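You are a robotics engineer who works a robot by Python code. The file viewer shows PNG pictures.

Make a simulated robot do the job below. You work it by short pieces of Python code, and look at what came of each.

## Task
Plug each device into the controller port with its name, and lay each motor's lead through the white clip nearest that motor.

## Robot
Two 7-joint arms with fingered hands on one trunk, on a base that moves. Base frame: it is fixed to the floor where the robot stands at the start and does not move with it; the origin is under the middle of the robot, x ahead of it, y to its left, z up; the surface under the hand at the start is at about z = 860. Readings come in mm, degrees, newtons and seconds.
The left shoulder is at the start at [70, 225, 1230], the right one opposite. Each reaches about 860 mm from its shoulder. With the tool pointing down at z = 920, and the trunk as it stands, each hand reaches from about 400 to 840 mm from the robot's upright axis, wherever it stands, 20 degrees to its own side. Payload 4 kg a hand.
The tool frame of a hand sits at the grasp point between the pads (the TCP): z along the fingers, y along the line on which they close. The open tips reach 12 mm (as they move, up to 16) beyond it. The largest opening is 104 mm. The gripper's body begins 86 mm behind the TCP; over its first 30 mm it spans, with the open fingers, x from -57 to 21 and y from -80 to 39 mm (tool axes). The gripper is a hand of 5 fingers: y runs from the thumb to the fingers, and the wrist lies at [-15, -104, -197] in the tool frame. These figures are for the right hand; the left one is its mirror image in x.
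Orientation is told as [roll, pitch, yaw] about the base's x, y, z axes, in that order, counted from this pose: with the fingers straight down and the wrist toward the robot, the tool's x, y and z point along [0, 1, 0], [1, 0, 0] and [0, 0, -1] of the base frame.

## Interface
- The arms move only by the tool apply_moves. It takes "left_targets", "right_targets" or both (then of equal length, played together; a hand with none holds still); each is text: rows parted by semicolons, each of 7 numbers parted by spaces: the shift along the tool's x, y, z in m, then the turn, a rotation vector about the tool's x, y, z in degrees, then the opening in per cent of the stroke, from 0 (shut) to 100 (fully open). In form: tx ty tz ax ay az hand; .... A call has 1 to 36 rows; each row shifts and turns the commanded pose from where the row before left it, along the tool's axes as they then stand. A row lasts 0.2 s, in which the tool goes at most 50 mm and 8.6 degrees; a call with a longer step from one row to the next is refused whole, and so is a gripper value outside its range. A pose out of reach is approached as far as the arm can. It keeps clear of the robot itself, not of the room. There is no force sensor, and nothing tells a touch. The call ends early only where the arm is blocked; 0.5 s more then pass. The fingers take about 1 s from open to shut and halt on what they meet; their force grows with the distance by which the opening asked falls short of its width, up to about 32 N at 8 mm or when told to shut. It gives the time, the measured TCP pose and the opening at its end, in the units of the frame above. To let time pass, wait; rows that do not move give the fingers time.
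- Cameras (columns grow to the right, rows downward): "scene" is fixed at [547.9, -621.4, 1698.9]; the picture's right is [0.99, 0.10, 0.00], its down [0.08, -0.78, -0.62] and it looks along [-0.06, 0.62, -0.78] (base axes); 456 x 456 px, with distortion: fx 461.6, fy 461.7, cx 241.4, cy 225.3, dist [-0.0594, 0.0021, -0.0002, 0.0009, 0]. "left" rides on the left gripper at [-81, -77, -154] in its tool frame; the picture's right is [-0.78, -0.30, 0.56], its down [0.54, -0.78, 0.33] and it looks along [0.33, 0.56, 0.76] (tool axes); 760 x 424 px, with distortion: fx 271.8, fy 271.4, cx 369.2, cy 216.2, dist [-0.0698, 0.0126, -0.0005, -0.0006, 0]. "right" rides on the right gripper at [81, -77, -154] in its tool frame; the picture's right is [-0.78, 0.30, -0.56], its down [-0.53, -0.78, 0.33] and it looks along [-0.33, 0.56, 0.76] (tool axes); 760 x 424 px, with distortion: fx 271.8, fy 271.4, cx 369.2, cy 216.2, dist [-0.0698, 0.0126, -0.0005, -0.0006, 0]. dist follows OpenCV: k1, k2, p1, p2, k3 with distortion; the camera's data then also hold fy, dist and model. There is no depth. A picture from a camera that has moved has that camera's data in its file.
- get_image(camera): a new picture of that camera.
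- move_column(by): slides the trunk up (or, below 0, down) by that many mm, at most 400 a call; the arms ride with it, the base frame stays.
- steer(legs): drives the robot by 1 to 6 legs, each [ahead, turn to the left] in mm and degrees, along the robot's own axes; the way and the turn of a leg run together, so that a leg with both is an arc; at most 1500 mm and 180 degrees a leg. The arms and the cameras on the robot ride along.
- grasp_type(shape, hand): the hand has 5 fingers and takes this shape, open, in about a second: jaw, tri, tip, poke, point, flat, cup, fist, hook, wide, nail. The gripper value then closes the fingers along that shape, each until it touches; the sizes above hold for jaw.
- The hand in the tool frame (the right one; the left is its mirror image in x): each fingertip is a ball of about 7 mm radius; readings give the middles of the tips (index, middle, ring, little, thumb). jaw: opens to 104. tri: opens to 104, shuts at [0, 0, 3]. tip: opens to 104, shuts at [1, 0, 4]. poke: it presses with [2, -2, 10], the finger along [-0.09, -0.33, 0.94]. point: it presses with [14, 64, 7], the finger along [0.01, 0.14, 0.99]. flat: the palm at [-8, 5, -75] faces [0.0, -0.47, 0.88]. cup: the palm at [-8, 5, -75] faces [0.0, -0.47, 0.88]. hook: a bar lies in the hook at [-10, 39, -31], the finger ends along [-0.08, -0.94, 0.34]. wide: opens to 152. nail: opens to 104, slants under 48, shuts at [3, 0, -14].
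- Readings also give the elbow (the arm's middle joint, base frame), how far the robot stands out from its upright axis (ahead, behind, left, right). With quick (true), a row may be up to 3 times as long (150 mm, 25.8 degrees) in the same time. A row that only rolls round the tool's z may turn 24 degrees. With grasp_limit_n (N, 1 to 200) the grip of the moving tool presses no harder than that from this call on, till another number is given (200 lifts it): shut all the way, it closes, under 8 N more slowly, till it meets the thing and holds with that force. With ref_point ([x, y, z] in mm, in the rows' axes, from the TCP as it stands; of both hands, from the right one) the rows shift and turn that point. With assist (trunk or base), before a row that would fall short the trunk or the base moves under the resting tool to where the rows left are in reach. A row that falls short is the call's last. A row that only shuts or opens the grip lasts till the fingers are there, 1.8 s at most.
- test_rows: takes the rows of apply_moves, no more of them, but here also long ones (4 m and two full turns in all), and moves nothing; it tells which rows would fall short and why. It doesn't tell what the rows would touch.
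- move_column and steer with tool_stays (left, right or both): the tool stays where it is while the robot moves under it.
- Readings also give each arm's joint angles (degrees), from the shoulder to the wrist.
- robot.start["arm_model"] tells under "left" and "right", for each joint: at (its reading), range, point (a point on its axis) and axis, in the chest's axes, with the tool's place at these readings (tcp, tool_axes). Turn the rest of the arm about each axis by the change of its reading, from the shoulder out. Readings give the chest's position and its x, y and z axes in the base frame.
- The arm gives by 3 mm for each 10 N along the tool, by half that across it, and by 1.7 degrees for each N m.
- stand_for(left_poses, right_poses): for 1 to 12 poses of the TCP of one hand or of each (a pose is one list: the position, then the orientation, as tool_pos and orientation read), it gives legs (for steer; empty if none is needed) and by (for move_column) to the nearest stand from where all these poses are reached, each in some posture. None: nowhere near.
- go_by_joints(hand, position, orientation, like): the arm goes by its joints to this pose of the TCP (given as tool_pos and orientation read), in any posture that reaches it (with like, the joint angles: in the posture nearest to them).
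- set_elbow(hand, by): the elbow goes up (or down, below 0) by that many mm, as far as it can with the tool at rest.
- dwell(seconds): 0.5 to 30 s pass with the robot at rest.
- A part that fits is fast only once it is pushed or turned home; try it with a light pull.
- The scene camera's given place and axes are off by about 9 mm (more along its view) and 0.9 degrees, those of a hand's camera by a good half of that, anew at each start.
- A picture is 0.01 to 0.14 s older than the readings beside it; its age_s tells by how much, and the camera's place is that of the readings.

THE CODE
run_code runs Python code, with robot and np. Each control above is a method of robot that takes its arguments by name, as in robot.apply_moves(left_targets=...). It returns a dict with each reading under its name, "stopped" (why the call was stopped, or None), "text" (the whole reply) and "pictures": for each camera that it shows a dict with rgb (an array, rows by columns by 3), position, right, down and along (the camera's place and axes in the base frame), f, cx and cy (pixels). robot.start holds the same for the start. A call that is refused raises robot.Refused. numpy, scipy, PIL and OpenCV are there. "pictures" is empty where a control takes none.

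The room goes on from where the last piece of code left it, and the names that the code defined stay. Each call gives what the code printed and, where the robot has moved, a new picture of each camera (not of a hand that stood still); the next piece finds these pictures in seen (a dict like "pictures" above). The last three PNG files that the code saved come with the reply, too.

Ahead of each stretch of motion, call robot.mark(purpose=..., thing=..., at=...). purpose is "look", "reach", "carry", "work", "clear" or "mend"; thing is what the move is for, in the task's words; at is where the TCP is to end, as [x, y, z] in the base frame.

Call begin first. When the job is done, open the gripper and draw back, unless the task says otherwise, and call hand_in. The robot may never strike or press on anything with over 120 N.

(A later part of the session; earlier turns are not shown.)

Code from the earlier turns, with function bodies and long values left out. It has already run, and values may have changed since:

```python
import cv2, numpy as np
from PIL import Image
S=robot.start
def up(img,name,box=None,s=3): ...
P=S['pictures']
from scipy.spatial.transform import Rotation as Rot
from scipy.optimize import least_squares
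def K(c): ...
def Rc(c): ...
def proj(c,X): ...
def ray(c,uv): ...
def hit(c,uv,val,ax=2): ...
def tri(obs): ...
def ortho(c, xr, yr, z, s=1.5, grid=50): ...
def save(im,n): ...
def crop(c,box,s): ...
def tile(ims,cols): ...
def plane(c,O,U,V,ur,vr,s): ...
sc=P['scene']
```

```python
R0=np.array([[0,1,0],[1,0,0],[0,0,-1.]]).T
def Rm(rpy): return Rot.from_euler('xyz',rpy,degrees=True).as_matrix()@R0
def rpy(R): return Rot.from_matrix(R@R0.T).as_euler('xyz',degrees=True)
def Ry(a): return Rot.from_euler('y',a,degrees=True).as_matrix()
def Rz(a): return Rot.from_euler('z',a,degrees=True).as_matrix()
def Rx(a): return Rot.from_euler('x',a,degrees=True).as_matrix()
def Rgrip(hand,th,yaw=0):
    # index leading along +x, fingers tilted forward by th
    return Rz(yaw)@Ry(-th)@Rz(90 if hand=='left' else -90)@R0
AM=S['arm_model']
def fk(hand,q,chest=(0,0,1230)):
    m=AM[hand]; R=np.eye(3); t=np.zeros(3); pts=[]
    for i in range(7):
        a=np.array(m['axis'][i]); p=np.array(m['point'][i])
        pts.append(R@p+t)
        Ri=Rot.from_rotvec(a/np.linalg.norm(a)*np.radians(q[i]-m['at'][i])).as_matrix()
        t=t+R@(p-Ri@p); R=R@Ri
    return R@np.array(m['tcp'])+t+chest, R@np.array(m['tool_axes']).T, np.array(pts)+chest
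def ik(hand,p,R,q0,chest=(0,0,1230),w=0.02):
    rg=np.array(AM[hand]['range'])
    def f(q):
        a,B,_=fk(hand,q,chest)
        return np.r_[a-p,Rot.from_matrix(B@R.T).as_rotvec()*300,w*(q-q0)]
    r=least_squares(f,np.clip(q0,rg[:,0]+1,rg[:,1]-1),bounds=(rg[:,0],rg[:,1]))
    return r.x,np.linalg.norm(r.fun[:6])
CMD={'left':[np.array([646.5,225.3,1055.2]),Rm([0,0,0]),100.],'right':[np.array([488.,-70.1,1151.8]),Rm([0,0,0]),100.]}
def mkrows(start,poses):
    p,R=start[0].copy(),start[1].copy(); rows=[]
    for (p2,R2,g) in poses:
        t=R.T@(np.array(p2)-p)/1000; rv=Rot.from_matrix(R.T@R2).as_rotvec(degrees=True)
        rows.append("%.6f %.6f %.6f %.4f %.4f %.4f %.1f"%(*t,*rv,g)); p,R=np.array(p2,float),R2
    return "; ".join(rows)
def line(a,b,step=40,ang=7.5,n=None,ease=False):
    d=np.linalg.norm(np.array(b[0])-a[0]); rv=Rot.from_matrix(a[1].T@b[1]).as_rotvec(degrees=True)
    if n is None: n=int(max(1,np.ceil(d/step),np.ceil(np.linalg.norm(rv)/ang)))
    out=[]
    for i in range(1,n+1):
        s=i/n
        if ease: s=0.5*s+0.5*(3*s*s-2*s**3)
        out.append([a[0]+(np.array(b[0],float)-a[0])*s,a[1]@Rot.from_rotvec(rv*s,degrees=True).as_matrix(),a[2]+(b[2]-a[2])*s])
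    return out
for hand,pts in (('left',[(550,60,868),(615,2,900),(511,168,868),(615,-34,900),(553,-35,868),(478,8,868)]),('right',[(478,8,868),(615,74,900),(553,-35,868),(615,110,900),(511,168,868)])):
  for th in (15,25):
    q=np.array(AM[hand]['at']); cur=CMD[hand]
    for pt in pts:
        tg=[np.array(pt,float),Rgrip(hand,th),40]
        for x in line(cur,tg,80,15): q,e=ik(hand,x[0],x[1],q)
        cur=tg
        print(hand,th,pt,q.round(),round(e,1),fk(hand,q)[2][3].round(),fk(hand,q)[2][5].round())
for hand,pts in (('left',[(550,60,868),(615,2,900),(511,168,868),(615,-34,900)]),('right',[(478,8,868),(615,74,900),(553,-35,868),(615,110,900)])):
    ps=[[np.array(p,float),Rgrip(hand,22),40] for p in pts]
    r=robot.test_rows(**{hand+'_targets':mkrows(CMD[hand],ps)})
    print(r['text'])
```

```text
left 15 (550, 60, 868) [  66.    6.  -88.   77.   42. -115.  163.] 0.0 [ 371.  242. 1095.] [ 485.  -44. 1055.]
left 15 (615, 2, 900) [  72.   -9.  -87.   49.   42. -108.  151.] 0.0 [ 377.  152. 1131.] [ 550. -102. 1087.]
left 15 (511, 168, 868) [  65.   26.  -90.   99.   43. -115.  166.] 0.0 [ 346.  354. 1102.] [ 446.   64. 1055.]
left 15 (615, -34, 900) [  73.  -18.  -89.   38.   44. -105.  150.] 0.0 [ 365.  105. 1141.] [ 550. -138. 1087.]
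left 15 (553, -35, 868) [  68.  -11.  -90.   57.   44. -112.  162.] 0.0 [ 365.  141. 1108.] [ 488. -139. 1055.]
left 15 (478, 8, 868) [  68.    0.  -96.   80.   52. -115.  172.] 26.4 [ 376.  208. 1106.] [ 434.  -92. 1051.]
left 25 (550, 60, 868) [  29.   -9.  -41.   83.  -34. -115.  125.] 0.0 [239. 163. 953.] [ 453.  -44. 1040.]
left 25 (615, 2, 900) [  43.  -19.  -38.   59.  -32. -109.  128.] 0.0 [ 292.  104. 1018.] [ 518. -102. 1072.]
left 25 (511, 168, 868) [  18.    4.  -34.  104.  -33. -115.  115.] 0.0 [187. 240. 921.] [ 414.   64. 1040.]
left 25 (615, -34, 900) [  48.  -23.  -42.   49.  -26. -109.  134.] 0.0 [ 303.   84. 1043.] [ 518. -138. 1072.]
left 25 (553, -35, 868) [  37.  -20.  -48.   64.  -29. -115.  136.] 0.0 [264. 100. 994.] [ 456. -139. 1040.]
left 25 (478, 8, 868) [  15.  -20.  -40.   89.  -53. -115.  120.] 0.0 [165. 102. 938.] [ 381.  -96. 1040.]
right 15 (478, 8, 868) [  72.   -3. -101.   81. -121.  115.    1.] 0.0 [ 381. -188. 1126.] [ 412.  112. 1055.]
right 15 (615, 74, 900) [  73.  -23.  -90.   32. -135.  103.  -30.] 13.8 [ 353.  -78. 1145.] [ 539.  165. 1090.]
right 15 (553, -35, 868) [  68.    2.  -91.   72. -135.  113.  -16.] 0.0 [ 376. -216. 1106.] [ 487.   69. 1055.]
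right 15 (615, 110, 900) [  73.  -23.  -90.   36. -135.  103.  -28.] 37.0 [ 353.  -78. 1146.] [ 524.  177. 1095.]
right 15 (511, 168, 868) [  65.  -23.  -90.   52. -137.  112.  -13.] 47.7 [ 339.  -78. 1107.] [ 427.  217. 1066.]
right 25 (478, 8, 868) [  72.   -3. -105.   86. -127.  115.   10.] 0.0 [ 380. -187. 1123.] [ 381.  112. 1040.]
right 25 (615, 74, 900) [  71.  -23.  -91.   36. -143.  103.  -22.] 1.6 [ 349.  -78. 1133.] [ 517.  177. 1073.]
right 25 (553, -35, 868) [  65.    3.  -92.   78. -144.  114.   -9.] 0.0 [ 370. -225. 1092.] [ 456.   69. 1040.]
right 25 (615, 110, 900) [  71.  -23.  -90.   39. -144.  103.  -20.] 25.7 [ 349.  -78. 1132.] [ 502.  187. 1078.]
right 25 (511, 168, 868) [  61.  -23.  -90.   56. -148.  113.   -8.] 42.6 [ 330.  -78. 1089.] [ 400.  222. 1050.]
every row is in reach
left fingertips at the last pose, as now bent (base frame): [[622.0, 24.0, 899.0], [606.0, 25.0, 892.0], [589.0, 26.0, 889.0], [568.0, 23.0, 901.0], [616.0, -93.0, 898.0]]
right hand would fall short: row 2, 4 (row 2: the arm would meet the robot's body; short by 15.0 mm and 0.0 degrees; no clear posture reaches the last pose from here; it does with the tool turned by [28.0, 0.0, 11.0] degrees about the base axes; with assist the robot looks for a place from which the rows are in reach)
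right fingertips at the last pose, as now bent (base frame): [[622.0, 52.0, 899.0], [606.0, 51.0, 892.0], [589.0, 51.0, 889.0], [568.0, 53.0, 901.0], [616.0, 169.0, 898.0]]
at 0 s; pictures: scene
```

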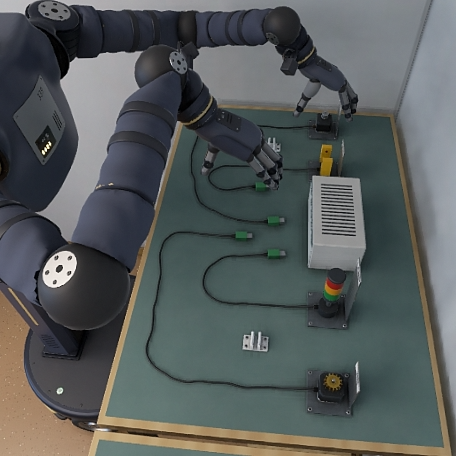

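```python
pts=[(550,60,868),(615,2,900),(478,8,868),(615,74,900),(553,-35,868),(615,110,900),(511,168,868),(615,-34,900)]
def ikm(hand,p,R,q0,chest):
    rg=np.array(AM[hand]['range'])
    def f(q):
        a,B,_=fk(hand,q,chest)
        m=np.minimum(q-rg[:,0],rg[:,1]-q)
        return np.r_[a-p,Rot.from_matrix(B@R.T).as_rotvec()*300,0.002*(q-q0),0.02*np.maximum(0,25-m)]
    r=least_squares(f,np.clip(q0,rg[:,0]+1,rg[:,1]-1),bounds=(rg[:,0],rg[:,1]))
    return r.x,np.linalg.norm(r.fun[:6])
for dz in (0,80,160):
  for th in (20,30):
    print('dz',dz,'th',th)
    q=np.array([60,5,-80,75,35,-110,150.])
    for pt in pts:
        q,e=ikm('left',np.array(pt,float),Rgrip('left',th),q,(0,0,1230+dz))
        print('  ',pt,q.round(),round(e,1),fk('left',q,(0,0,1230+dz))[2][3].round())
for th in (15,22,30):
    ps=[[np.array(p,float),Rgrip('left',th),40] for p in pts]
    r=robot.test_rows(left_targets=mkrows(CMD['left'],ps))
    print(th,r['text'].split('\n')[0])
    print(robot.stand_for(left_poses=[list(p)+list(rpy(Rgrip('left',th))) for p in pts])['text'])
```

```text
dz 0 th 20
   (550, 60, 868) [  65.    7.  -89.   81.   38. -115.  166.] 0.0 [ 368.  247. 1090.]
   (615, 2, 900) [  77.   -8.  -99.   55.   52. -104.  161.] 0.0 [ 385.  160. 1154.]
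   (478, 8, 868) [  65.    1.  -94.   82.   44. -115.  172.] 37.6 [ 370.  213. 1091.]
   (615, 74, 900) [  79.    5. -102.   69.   54. -103.  163.] 0.0 [ 394.  234. 1165.]
   (553, -35, 868) [  64.  -10.  -87.   61.   34. -114.  163.] 0.0 [ 358.  147. 1088.]
   (615, 110, 900) [  78.   11.  -99.   74.   51. -104.  162.] 0.0 [ 390.  269. 1159.]
   (511, 168, 868) [  64.   27.  -91.  102.   38. -115.  169.] 0.0 [ 342.  358. 1096.]
   (615, -34, 900) [  76.  -15.  -98.   44.   50. -103.  158.] 0.0 [ 372.  118. 1149.]
dz 0 th 30
   (550, 60, 868) [  62.    8.  -90.   85.   28. -115.  172.] 3.2 [ 360.  254. 1074.]
   (615, 2, 900) [  58.   -7.  -72.   62.    9. -113.  154.] 0.0 [ 349.  167. 1063.]
   (478, 8, 868) [  56.    4.  -89.   86.   24. -115.  172.] 53.9 [ 345.  228. 1047.]
   (615, 74, 900) [  56.    5.  -70.   76.    9. -114.  151.] 0.0 [ 346.  237. 1049.]
   (553, -35, 868) [  60.   -9.  -87.   67.   24. -115.  170.] 0.0 [ 350.  155. 1069.]
   (615, 110, 900) [  57.   12.  -72.   81.   13. -113.  152.] 0.0 [ 347.  274. 1056.]
   (511, 168, 868) [  58.   29.  -89.  106.   25. -115.  172.] 6.5 [ 324.  366. 1073.]
   (615, -34, 900) [  60.  -13.  -74.   53.   11. -110.  155.] 0.0 [ 348.  130. 1078.]
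dz 80 th 20
   (550, 60, 868) [  42.    1.  -67.   70.    3. -111.  149.] 0.0 [ 297.  214. 1070.]
   (615, 2, 900) [  60.  -12.  -81.   42.   24. -100.  152.] 0.0 [ 347.  135. 1154.]
   (478, 8, 868) [  51.   -1.  -90.   76.   27. -115.  172.] 3.6 [ 327.  201. 1104.]
   (615, 74, 900) [  59.    2.  -82.   59.   26. -103.  153.] 0.0 [ 356.  216. 1144.]
   (553, -35, 868) [  49.  -15.  -73.   47.    9. -106.  155.] 0.0 [ 309.  118. 1108.]
   (615, 110, 900) [  59.    8.  -81.   65.   25. -103.  152.] 0.0 [ 353.  251. 1141.]
   (511, 168, 868) [  37.   21.  -67.   92.    6. -113.  150.] 0.0 [ 265.  327. 1064.]
   (615, -34, 900) [ 62. -22. -82.  26.  25. -95. 151.] 0.0 [ 333.   80. 1171.]
dz 80 th 30
   (550, 60, 868) [  25.   -6.  -46.   74.  -32. -103.  138.] 0.0 [ 220.  176. 1020.]
   (615, 2, 900) [  47.  -12.  -62.   50.   -8. -101.  150.] 0.0 [ 310.  138. 1100.]
   (478, 8, 868) [  13.  -14.  -46.   79.  -47. -106.  137.] 0.0 [ 157.  131. 1005.]
   (615, 74, 900) [  36.   -6.  -45.   65.  -25. -101.  137.] 0.0 [ 273.  178. 1054.]
   (553, -35, 868) [  36.  -17.  -58.   53.  -22. -104.  151.] 0.0 [ 261.  111. 1065.]
   (615, 110, 900) [ 32.  -3. -39.  71. -29. -99. 131.] 0.0 [ 257.  193. 1039.]
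   (511, 168, 868) [  7.  -1. -28.  95. -44. -95. 121.] 0.0 [128. 208. 985.]
   (615, -34, 900) [ 50. -20. -63.  39.  -8. -98. 153.] 0.0 [ 309.   97. 1121.]
dz 160 th 20
   (550, 60, 868) [ 37.  -4. -64.  53.  -4. -97. 150.] 0.0 [ 275.  183. 1134.]
   (615, 2, 900) [ 56. -23. -90.  15.  28. -82. 152.] 5.7 [ 316.   78. 1225.]
   (478, 8, 868) [  26.  -10.  -59.   61.  -19. -104.  150.] 0.0 [ 218.  152. 1104.]
   (615, 74, 900) [ 49.  -6. -71.  41.   8. -91. 148.] 0.0 [ 321.  172. 1182.]
   (553, -35, 868) [ 50. -23. -90.  24.  23. -87. 160.] 5.4 [ 295.   78. 1198.]
   (615, 110, 900) [ 49.   1. -72.  49.  11. -92. 148.] 0.0 [ 322.  212. 1177.]
   (511, 168, 868) [ 13.   1. -32.  78. -33. -94. 127.] 0.0 [ 163.  221. 1073.]
   (615, -34, 900) [ 56. -23. -90.  20.  28. -84. 154.] 23.4 [ 315.   78. 1225.]
dz 160 th 30
   (550, 60, 868) [ 28.  -5. -55.  57. -24. -93. 152.] 0.0 [ 234.  177. 1107.]
   (615, 2, 900) [ 46. -21. -61.  24. -12. -84. 157.] 0.0 [ 295.   91. 1189.]
   (478, 8, 868) [ 17. -12. -52.  63. -37. -98. 152.] 0.0 [ 176.  142. 1088.]
   (615, 74, 900) [ 39.  -6. -57.  48. -15. -90. 150.] 0.0 [ 285.  175. 1144.]
   (553, -35, 868) [ 41. -23. -72.  27.  -6. -87. 165.] 0.0 [ 270.   78. 1171.]
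   (615, 110, 900) [ 37.   0. -57.  55. -14. -90. 148.] 0.0 [ 279.  209. 1135.]
   (511, 168, 868) [ 13.   7. -41.  81. -32. -91. 140.] 0.0 [ 157.  253. 1072.]
   (615, -34, 900) [ 53. -23. -90.  22.  18. -83. 164.] 14.3 [ 306.   78. 1212.]
15 left hand would fall short: row 3 (row 3: joint 6, 7 at its end (1 is at the shoulder); short by 36.0 mm and 0.0 degrees; another posture of the arm reaches the last pose; with assist the robot looks for a place from which the rows are in reach)
legs: [[0.0, -30.0]]
by: 0.0
22 left hand would fall short: row 3, 4 (row 3: joint 6, 7 at its end (1 is at the shoulder); short by 65.0 mm and 0.0 degrees; another posture of the arm reaches the last pose; with assist the robot looks for a place from which the rows are in reach)
legs: [[0.0, -90.0], [150.0, 0.0], [0.0, 90.0]]
by: 0.0
30 left hand would fall short: row 3, 4, 5, 8 (row 3: the arm would meet the robot's body; short by 106.0 mm and 0.0 degrees; another posture of the arm reaches the last pose; with assist the robot looks for a place from which the rows are in reach)
legs: [[0.0, -90.0], [150.0, 0.0], [0.0, 90.0]]
by: 0.0
at 0 s; pictures: scene
```

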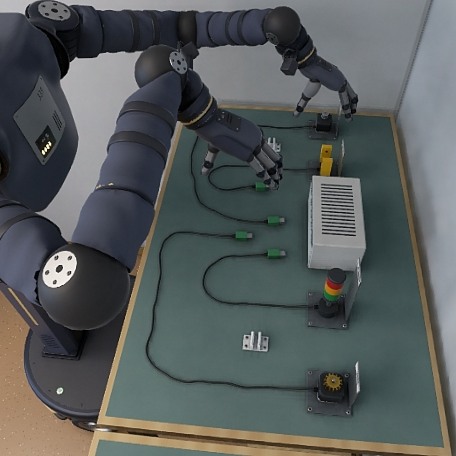

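```python
def short(r): return r['text'].split('\n')[0][:230]
for dz in (0,50,90,130):
  for th in (10,15,20,25):
    ps=[[np.array(p,float)-[0,0,dz],Rgrip('left',th),40] for p in pts]
    # keep the right hand out of the way in the test
    pr=[[np.array([470,-380,1080.-dz]),Rm([0,0,20]),100]]*len(ps)
    r=robot.test_rows(left_targets=mkrows(CMD['left'],ps),right_targets=mkrows(CMD['right'],pr))
    print(dz,th,short(r))
```

```text
0 10 left hand would fall short: row 3 (row 3: joint 6, 7 at its end (1 is at the shoulder); short by 18.0 mm and 0.0 degrees; the last pose is in reach with the trunk moved by -200.0 mm; with assist the robot looks for a place from wh
0 15 left hand would fall short: row 3 (row 3: joint 6, 7 at its end (1 is at the shoulder); short by 36.0 mm and 0.0 degrees; another posture of the arm reaches the last pose; with assist the robot looks for a place from which the row
0 20 left hand would fall short: row 3, 4 (row 3: joint 6, 7 at its end (1 is at the shoulder); short by 58.0 mm and 0.0 degrees; another posture of the arm reaches the last pose; with assist the robot looks for a place from which the 
0 25 left hand would fall short: row 3, 4 (row 3: joint 6, 7 at its end (1 is at the shoulder); short by 74.0 mm and 0.0 degrees; another posture of the arm reaches the last pose; with assist the robot looks for a place from which the 
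50 10 left hand would fall short: row 8 (row 8: the arm would meet the robot's body; short by 14.0 mm and 0.0 degrees; the last pose is in reach with the trunk moved by -250.0 mm; with assist the robot looks for a place from which the r
50 15 left hand would fall short: row 3, 8 (row 3: joint 6, 7 at its end (1 is at the shoulder); short by 12.0 mm and 0.0 degrees; the last pose is in reach with the trunk moved by -50.0 mm; with assist the robot looks for a place from 
50 20 left hand would fall short: row 3 (row 3: joint 6, 7 at its end (1 is at the shoulder); short by 28.0 mm and 0.0 degrees; another posture of the arm reaches the last pose; with assist the robot looks for a place from which the row
50 25 left hand would fall short: row 3, 4 (row 3: joint 6, 7 at its end (1 is at the shoulder); short by 41.0 mm and 0.0 degrees; another posture of the arm reaches the last pose; with assist the robot looks for a place from which the 
90 10 left hand would fall short: row 2, 5, 8 (row 2: the arm would meet the robot's body; short by 7.0 mm and 0.0 degrees; the last pose is in reach with the trunk moved by -300.0 mm; with assist the robot looks for a place from which 
90 15 left hand would fall short: row 8 (row 8: the arm would meet the robot's body; short by 20.0 mm and 0.0 degrees; the last pose is in reach with the trunk moved by -100.0 mm; with assist the robot looks for a place from which the r
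90 20 left hand would fall short: row 8 (row 8: the arm would meet the robot's body; short by 11.0 mm and 0.0 degrees; the last pose is in reach with the trunk moved by -50.0 mm; with assist the robot looks for a place from which the ro
90 25 left hand would fall short: row 8 (row 8: the arm would meet the robot's body; short by 6.0 mm and 0.0 degrees; the last pose is in reach with the trunk moved by -100.0 mm; with assist the robot looks for a place from which the ro
130 10 left hand would fall short: row 2, 5, 8 (row 2: the arm would meet the robot's body; short by 29.0 mm and 0.0 degrees; the last pose is in reach with the trunk moved by -350.0 mm; with assist the robot looks for a place from which
130 15 left hand would fall short: row 2, 5, 8 (row 2: the arm would meet the robot's body; short by 17.0 mm and 0.0 degrees; the last pose is in reach with the trunk moved by -100.0 mm; with assist the robot looks for a place from which
130 20 left hand would fall short: row 5, 8 (row 5: the arm would meet the robot's body; short by 19.0 mm and 0.0 degrees; the last pose is in reach with the trunk moved by -100.0 mm; with assist the robot looks for a place from which th
130 25 left hand would fall short: row 5, 8 (row 5: the arm would meet the robot's body; short by 17.0 mm and 0.0 degrees; the last pose is in reach with the trunk moved by -150.0 mm; with assist the robot looks for a place from which th
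at 0 s; pictures: scene
```

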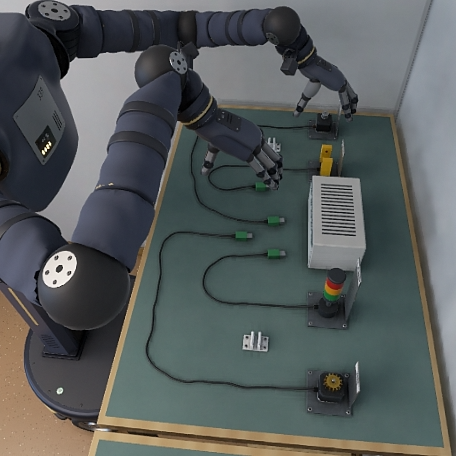

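```python
LOG=[]   # every still view: name, cam, picture, readings, commanded pose
def keep(name,r,cams=('left','right','scene')):
    for cam in cams:
        c=r['pictures'].get(cam) if r.get('pictures') else None
        if c is None: c=robot.get_image(camera=cam)['pictures'][cam]
        e=dict(name=name,cam=cam,c=c,r={k:v for k,v in r.items() if k not in('pictures',)})
        if cam!='scene': e['cmd']=[CMD[cam][0].copy(),CMD[cam][1].copy(),CMD[cam][2]]
        LOG.append(e); V[name+'_'+cam[0]]=e
V={}
keep('s0',S)
def show(r,hands=('left','right')):
    print('t',r['time'],'stopped',r['stopped'],'chest',r['chest position'])
    for h in hands:
        p=np.array(r[h+'_tool_pos']); R=Rm(r[h+'_orientation'])
        print(h,p,r[h+'_orientation'],'err',(p-CMD[h][0]).round(1),Rot.from_matrix(R@CMD[h][1].T).as_rotvec(degrees=True).round(2),'open',r[h+'_opening'],'q',r[h+'_joint angles'],'elbow',r[h+'_elbow'])
        print('   tips',r[h+'_fingertips'])
def go(left=None,right=None,test=False,**kw):
    a={}
    n=max(len(left or []),len(right or []))
    for h,ps in (('left',left),('right',right)):
        if ps:
            ps=list(ps)+[ps[-1]]*(n-len(ps)); a[h+'_targets']=mkrows(CMD[h],ps)
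    if test: return robot.test_rows(**a)
    r=robot.apply_moves(**a,**kw)
    for h,ps in (('left',left),('right',right)):
        if ps: CMD[h]=[np.array(ps[-1][0],float),ps[-1][1].copy(),ps[-1][2]]
    if r['stopped']: print('STOPPED',r['stopped'])
    return r
robot.mark(purpose='reach',thing="left motor's plug",at=[548,58,870])
r=robot.move_column(by=90,tool_stays='both'); show(r)
r=robot.grasp_type(shape='tip',hand='left'); show(r,['left'])
TH=22
Lpre=[np.array([540,60,935.]),Rgrip('left',TH),38]
Lpath=line(CMD['left'],Lpre,n=14)
Rmid=[np.array([455,-190,1020.]),Rm([0,0,0]),100]
Rpath=line(CMD['right'],Rmid,n=6)
print(short(go(Lpath,Rpath+line(Rmid,[np.array([440,-380,1000.]),Rm([0,0,10]),100],n=8),test=True)))
print(Lpath[5][0],rpy(Lpath[5][1]))
r=go(Lpath[:6],Rpath); show(r); keep('m1',r)
print(r['text'])
```

```text
t 1.9 stopped None chest [-0.7, 1.1, 1317.4]
left [ 646.4  225.5 1054. ] [0.0, 0.0, 0.0] err [-0.1  0.2 -1.2] [0. 0. 0.] open 103.7 q [58.1, 39.8, -54.1, 91.0, 41.7, -75.0, 41.0] elbow [300.2, 420.5, 1186.7]
   tips [[-5.9, 58.1, 3.0], [10.8, 59.8, 4.4], [28.0, 59.6, -0.1], [42.7, 56.8, -18.8], [0.3, -58.6, 1.9]]
right [ 487.8  -69.6 1150.3] [0.0, 0.1, 0.0] err [-0.2  0.5 -1.5] [0.  0.1 0. ] open 103.5 q [91.2, 34.1, -85.3, 122.1, -123.3, 92.1, -93.8] elbow [355.4, -393.8, 1325.6]
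   tips [[6.7, 57.9, 3.2], [-11.2, 59.2, 4.2], [-27.3, 59.2, -0.8], [-42.9, 56.8, -19.3], [-0.7, -59.1, 1.8]]
t 2.8 stopped None chest [-0.9, 1.0, 1317.4]
left [ 647.9  225.2 1054.8] [0.0, 0.0, 0.0] err [ 1.4 -0.1 -0.4] [0. 0. 0.] open 97.8 q [58.2, 39.8, -54.1, 91.1, 41.7, -75.0, 41.0] elbow [300.2, 420.5, 1186.7]
   tips [[0.1, 58.0, 1.4], [8.8, -3.4, -41.2], [25.3, -7.6, -49.8], [37.8, -8.6, -54.8], [0.3, -58.6, 1.9]]
every row is in reach
[ 600.85714286  154.45714286 1003.68571429] [-9.25477337 -4.46947377 38.51966938]
t 4.9 stopped None chest [0.3, 0.8, 1320.8]
left [ 602.6  154.8 1001.2] [-9.4, -4.5, 38.9] err [ 1.7  0.3 -2.5] [-0.09 -0.11  0.37] open 72.3 q [47.1, 27.2, -56.9, 99.4, 11.3, -96.1, 90.4] elbow [297.7, 359.9, 1122.5]
   tips [[-0.2, 40.9, 3.9], [8.9, -4.2, -47.4], [25.1, -6.9, -55.9], [36.1, -8.4, -62.4], [-0.2, -42.2, 3.9]]
right [ 452.5 -189.6 1020.6] [0.0, 0.0, 0.0] err [-2.5  0.4  0.6] [0. 0. 0.] open 103.7 q [75.4, 58.6, -96.5, 132.1, -145.8, 74.2, -96.4] elbow [249.6, -496.3, 1267.1]
   tips [[6.7, 57.9, 3.2], [-11.2, 59.2, 4.2], [-27.3, 59.2, -0.8], [-42.9, 56.8, -19.3], [-0.7, -59.1, 1.8]]
time: 4.9
left_tool_pos: [602.6, 154.8, 1001.2]
left_orientation: [-9.4, -4.5, 38.9]
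left_opening: 72.3
left_shape: tip
left_fingertips: [[-0.2, 40.9, 3.9], [8.9, -4.2, -47.4], [25.1, -6.9, -55.9], [36.1, -8.4, -62.4], [-0.2, -42.2, 3.9]]
left_joint angles: [47.1, 27.2, -56.9, 99.4, 11.3, -96.1, 90.4]
left_elbow: [297.7, 359.9, 1122.5]
right_tool_pos: [452.5, -189.6, 1020.6]
right_orientation: [0.0, 0.0, 0.0]
right_opening: 103.7
right_shape: jaw
right_fingertips: [[6.7, 57.9, 3.2], [-11.2, 59.2, 4.2], [-27.3, 59.2, -0.8], [-42.9, 56.8, -19.3], [-0.7, -59.1, 1.8]]
right_joint angles: [75.4, 58.6, -96.5, 132.1, -145.8, 74.2, -96.4]
right_elbow: [249.6, -496.3, 1267.1]
left joints allow a turn about the tool's z of: [240.0, -90.0]
right joints allow a turn about the tool's z of: [300.0, -50.0]
trunk travel left (down, up): [-815.0, 125.0]
robot x, y, heading: [1.2, -1.7, -0.2]
stands out: [648.0, 270.0, 438.0, 561.0]
chest position: [0.3, 0.8, 1320.8]
chest axes: [[1.0, 0.0, -0.0002], [0.0, 1.0, -0.0004], [0.0002, 0.0004, 1.0]]
at 5 s; pictures: scene, right, left
```

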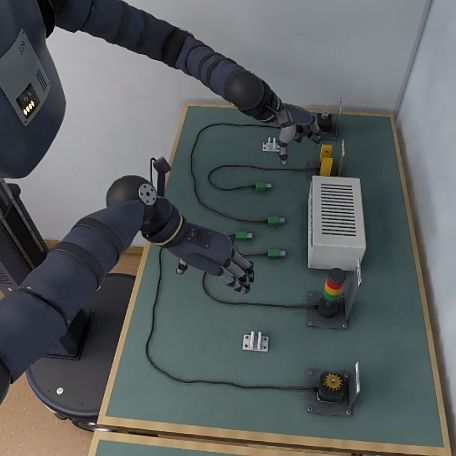

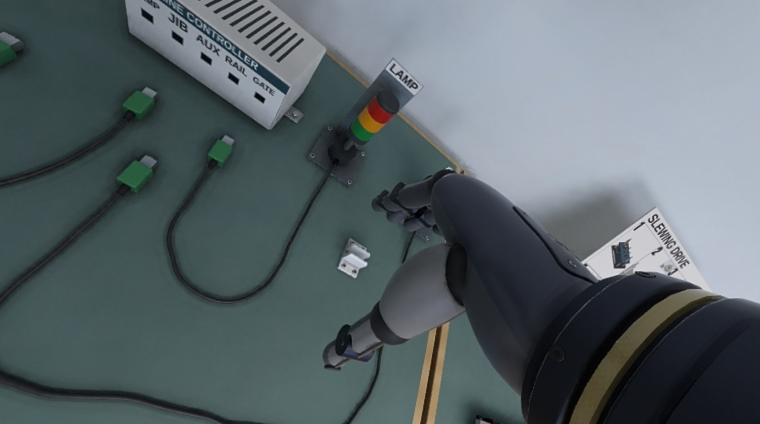

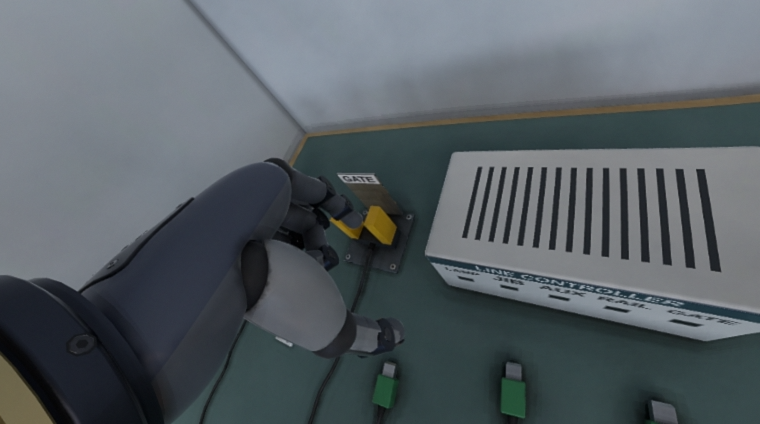

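```python
Lpre=[np.array([540,60,925.]),Rgrip('left',25),38]
Rpark=[np.array([440,-380,1010.]),Rm([0,0,10]),100]
L=line(CMD['left'],Lpre,n=8); Rr=line(CMD['right'],Rpark,n=8)
print(short(go(L,Rr,test=True)))
r=go(L,Rr); show(r); keep('m2',r)
for k in V:
    e=V[k]
    if e['cam']=='scene': continue
    h=e['cam']; p=np.array(e['r'][h+'_tool_pos']); R=Rm(e['r'][h+'_orientation'])
    print(k,(R.T@(e['c']['position']-p)).round(1),(e['cmd'][1].T@(e['c']['position']-e['cmd'][0])).round(1),Rot.from_matrix(Rc(e['c'])@R).as_rotvec(degrees=True).round(2))
```

```text
every row is in reach
t 7.7 stopped None chest [0.3, 0.4, 1320.9]
left [540.2  60.2 924.2] [-24.8, -0.1, 89.7] err [ 0.2  0.2 -0.8] [ 0.1  0.2 -0.3] open 37.6 q [30.9, -2.9, -50.4, 81.4, -22.4, -115.2, 134.8] elbow [249.5, 194.2, 1044.8]
   tips [[0.5, 26.7, 4.5], [8.9, -4.0, -46.6], [25.0, -7.4, -54.6], [36.1, -8.4, -62.4], [1.2, -26.9, 3.4]]
right [ 442.5 -381.7 1009.3] [-0.1, 0.1, 10.0] err [ 2.5 -1.7 -0.7] [-0.12  0.08  0.  ] open 103.7 q [75.0, 90.5, -97.3, 121.3, -123.9, 38.4, -144.0] elbow [89.3, -554.6, 1314.0]
   tips [[6.7, 57.9, 3.2], [-11.2, 59.2, 4.2], [-27.3, 59.2, -0.8], [-42.9, 56.8, -19.3], [-0.7, -59.1, 1.8]]
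s0_l [ -83.1  -77.4 -155.4] [ -81.7  -76.4 -154.5] [ 38.69  38.5  143.61]
s0_r [  80.8  -79.3 -152.8] [  81.   -79.  -153.5] [  38.59  -38.4  -143.63]
m1_l [ -81.5  -77.8 -154.3] [ -82.1  -76.1 -151.6] [ 38.67  38.52 143.58]
m1_r [  81.   -79.5 -153.7] [  81.4  -82.  -154.3] [  38.61  -38.48 -143.62]
m2_l [ -80.9  -77.8 -154. ] [ -80.8  -77.9 -153. ] [ 38.56  38.46 143.67]
m2_r [  82.7  -78.9 -157.6] [  80.9  -76.4 -156.9] [  38.53  -38.42 -143.59]
at 8 s; pictures: scene, right, left
```

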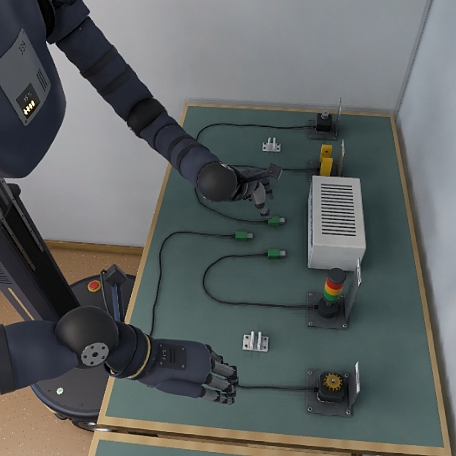

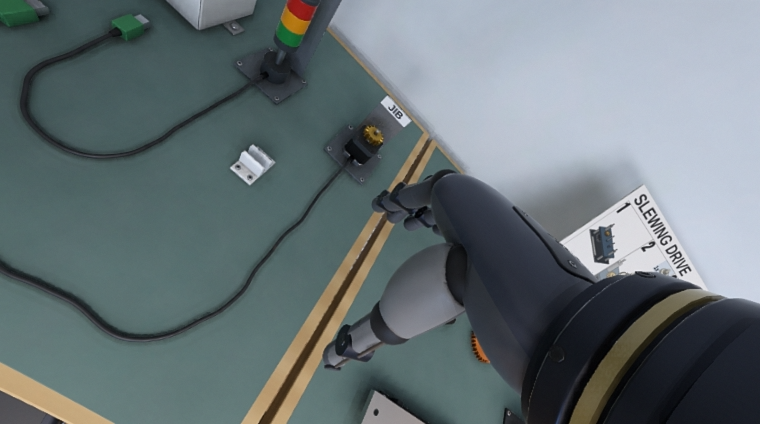

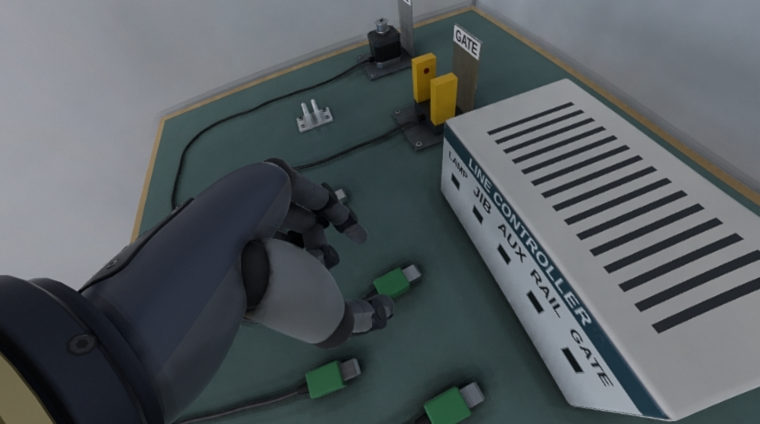

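```python
cl=V['m2_l']['c']; cr=V['m2_r']['c']
save(tile([crop(cl,(360,0,440,70),8),crop(cl,(285,85,345,140),10),crop(cr,(220,135,285,195),10),crop(V['m1_r']['c'],(325,228,385,288),10)],2),'a.png')
save(tile([crop(cl,(330,200,450,340),6),crop(cl,(290,340,410,424),6),crop(cl,(410,360,510,424),7),crop(V['m1_r']['c'],(105,75,175,135),10)],2),'b.png')
sc2=V['m2_s']['c']
save(tile([plane(cl,(716,0,0),(0,-1,0),(0,0,-1),(-480,-330),(-1000,-860),4),plane(sc2,(716,0,0),(0,-1,0),(0,0,-1),(-480,-330),(-1000,-860),4),plane(cl,(632,0,0),(0,-1,0),(0,0,-1),(-150,80),(-960,-845),3),plane(V['m1_r']['c'],(629,0,0),(0,-1,0),(0,0,-1),(-150,80),(-960,-845),3)],2),'c.png')
```

```text
at 8 s; pictures: a.png, b.png, c.png
```

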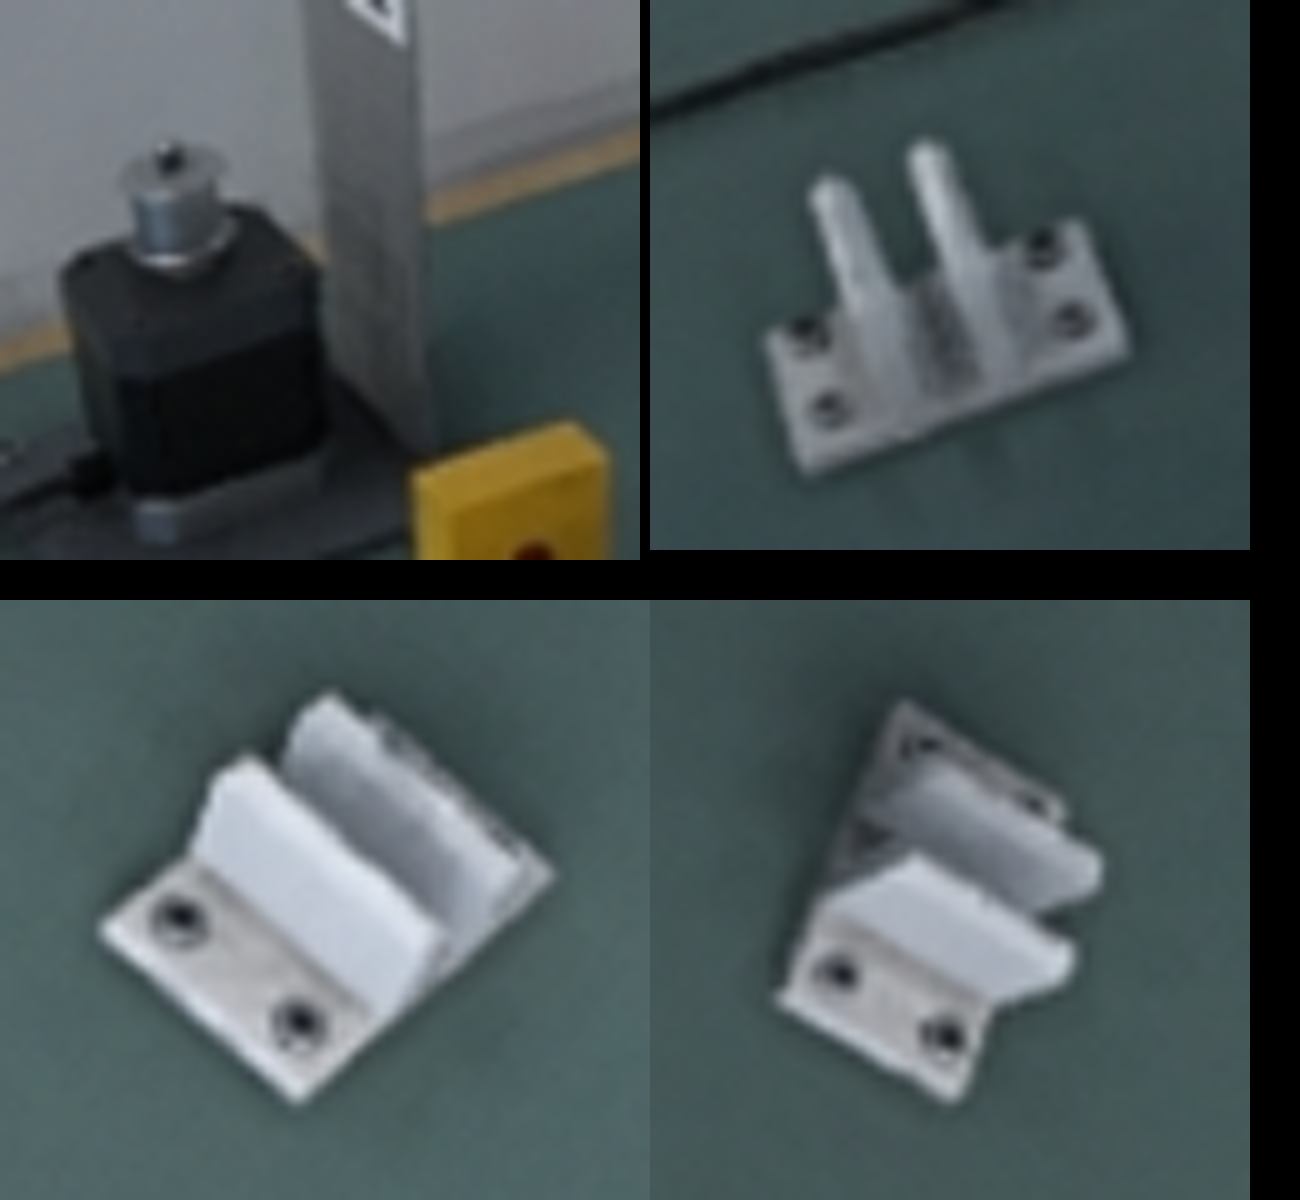

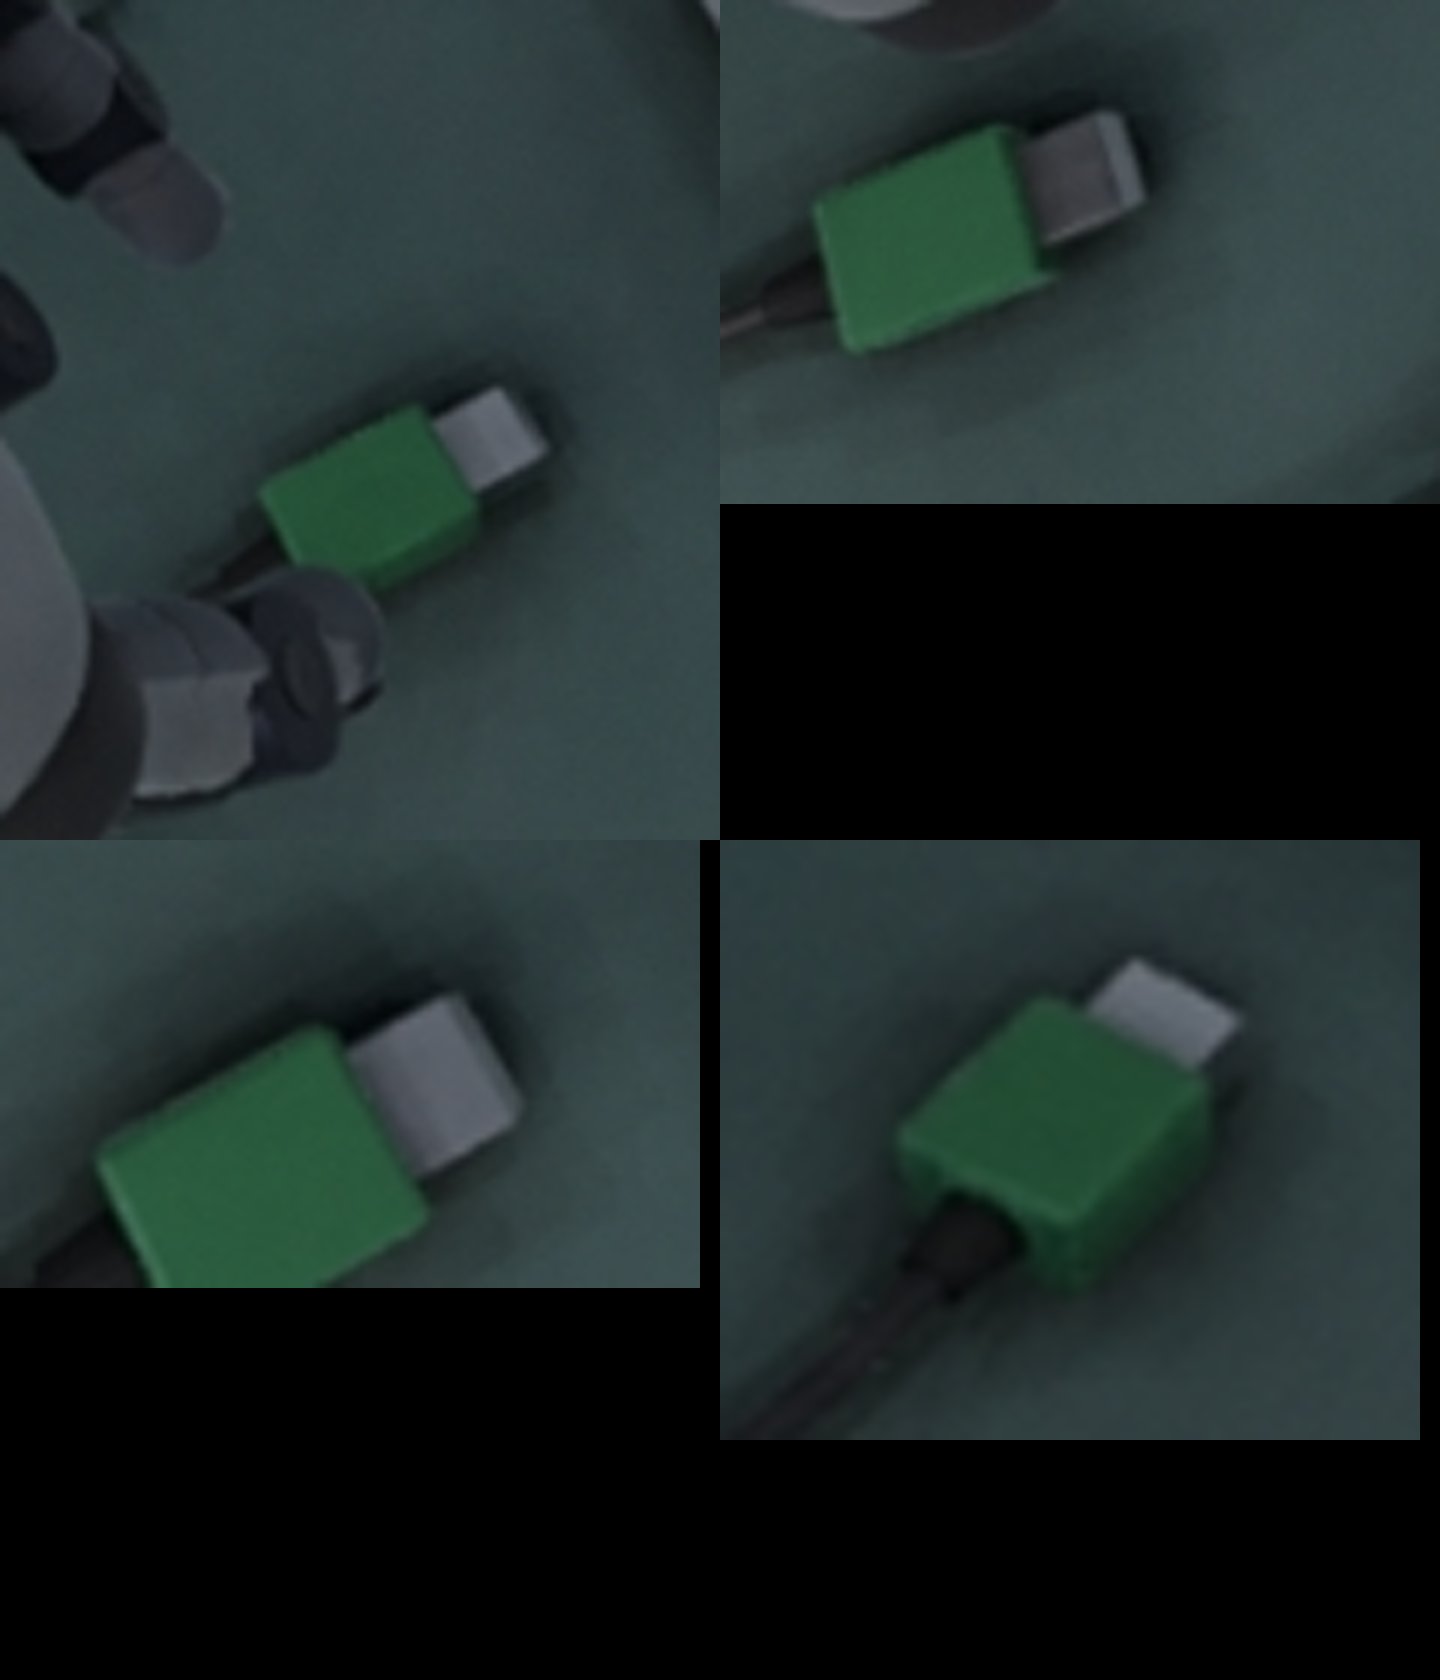

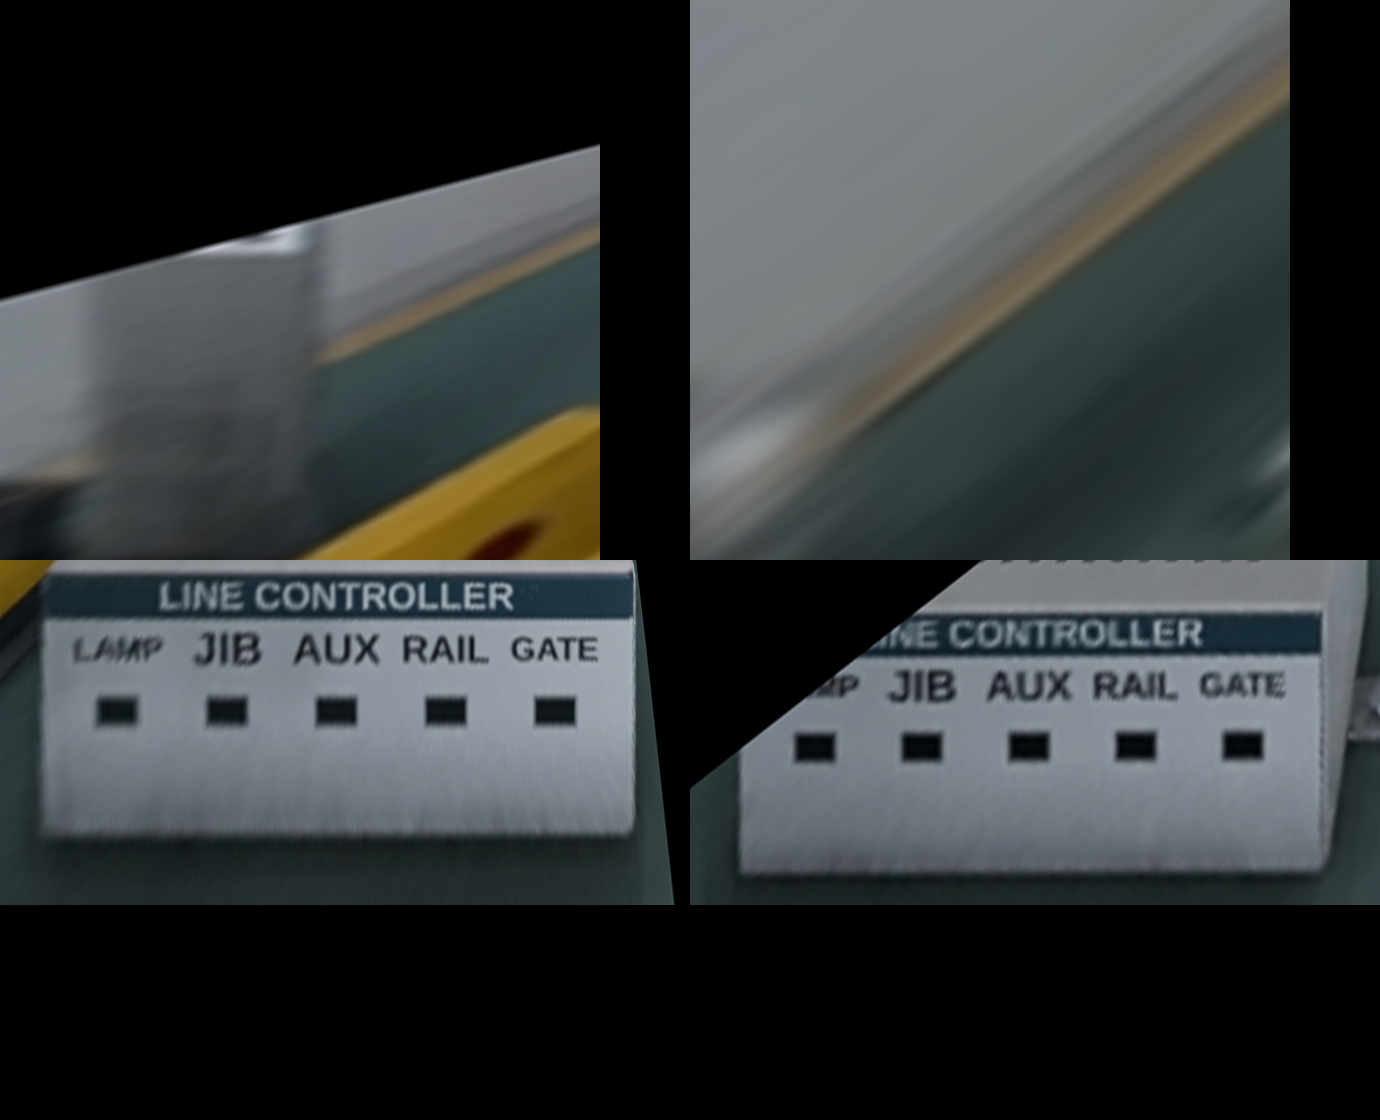

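```python
from scipy import ndimage as ndi
names=['s0_l','m1_l','m2_l','s0_r','m1_r','m2_s']
ims=[]
for n in names:
    c=V[n]['c']
    ims.append(ortho(c,(610,760),(-80,160),948,2.0,grid=20))
save(tile(ims,3),'a.png')
ims=[]
for n in ['s0_l','m1_l','m2_l','s0_r','m1_r','m2_r','m2_s']:
    c=V[n]['c']
    ims.append(ortho(c,(490,740),(-380,470),860,0.9,grid=50))
save(tile(ims,2),'b.png')
save(plane(sc2,(712,0,0),(0,-1,0),(0,0,-1),(-480,-330),(-1000,-860),4),'c.png')
print(proj(sc2,[[712,400,960]]))
save(crop(sc2,(310,90,360,145),12),'c.png')
```

```text
[[343.8644993  101.76115873]]
at 8 s; pictures: a.png, b.png, c.png
```

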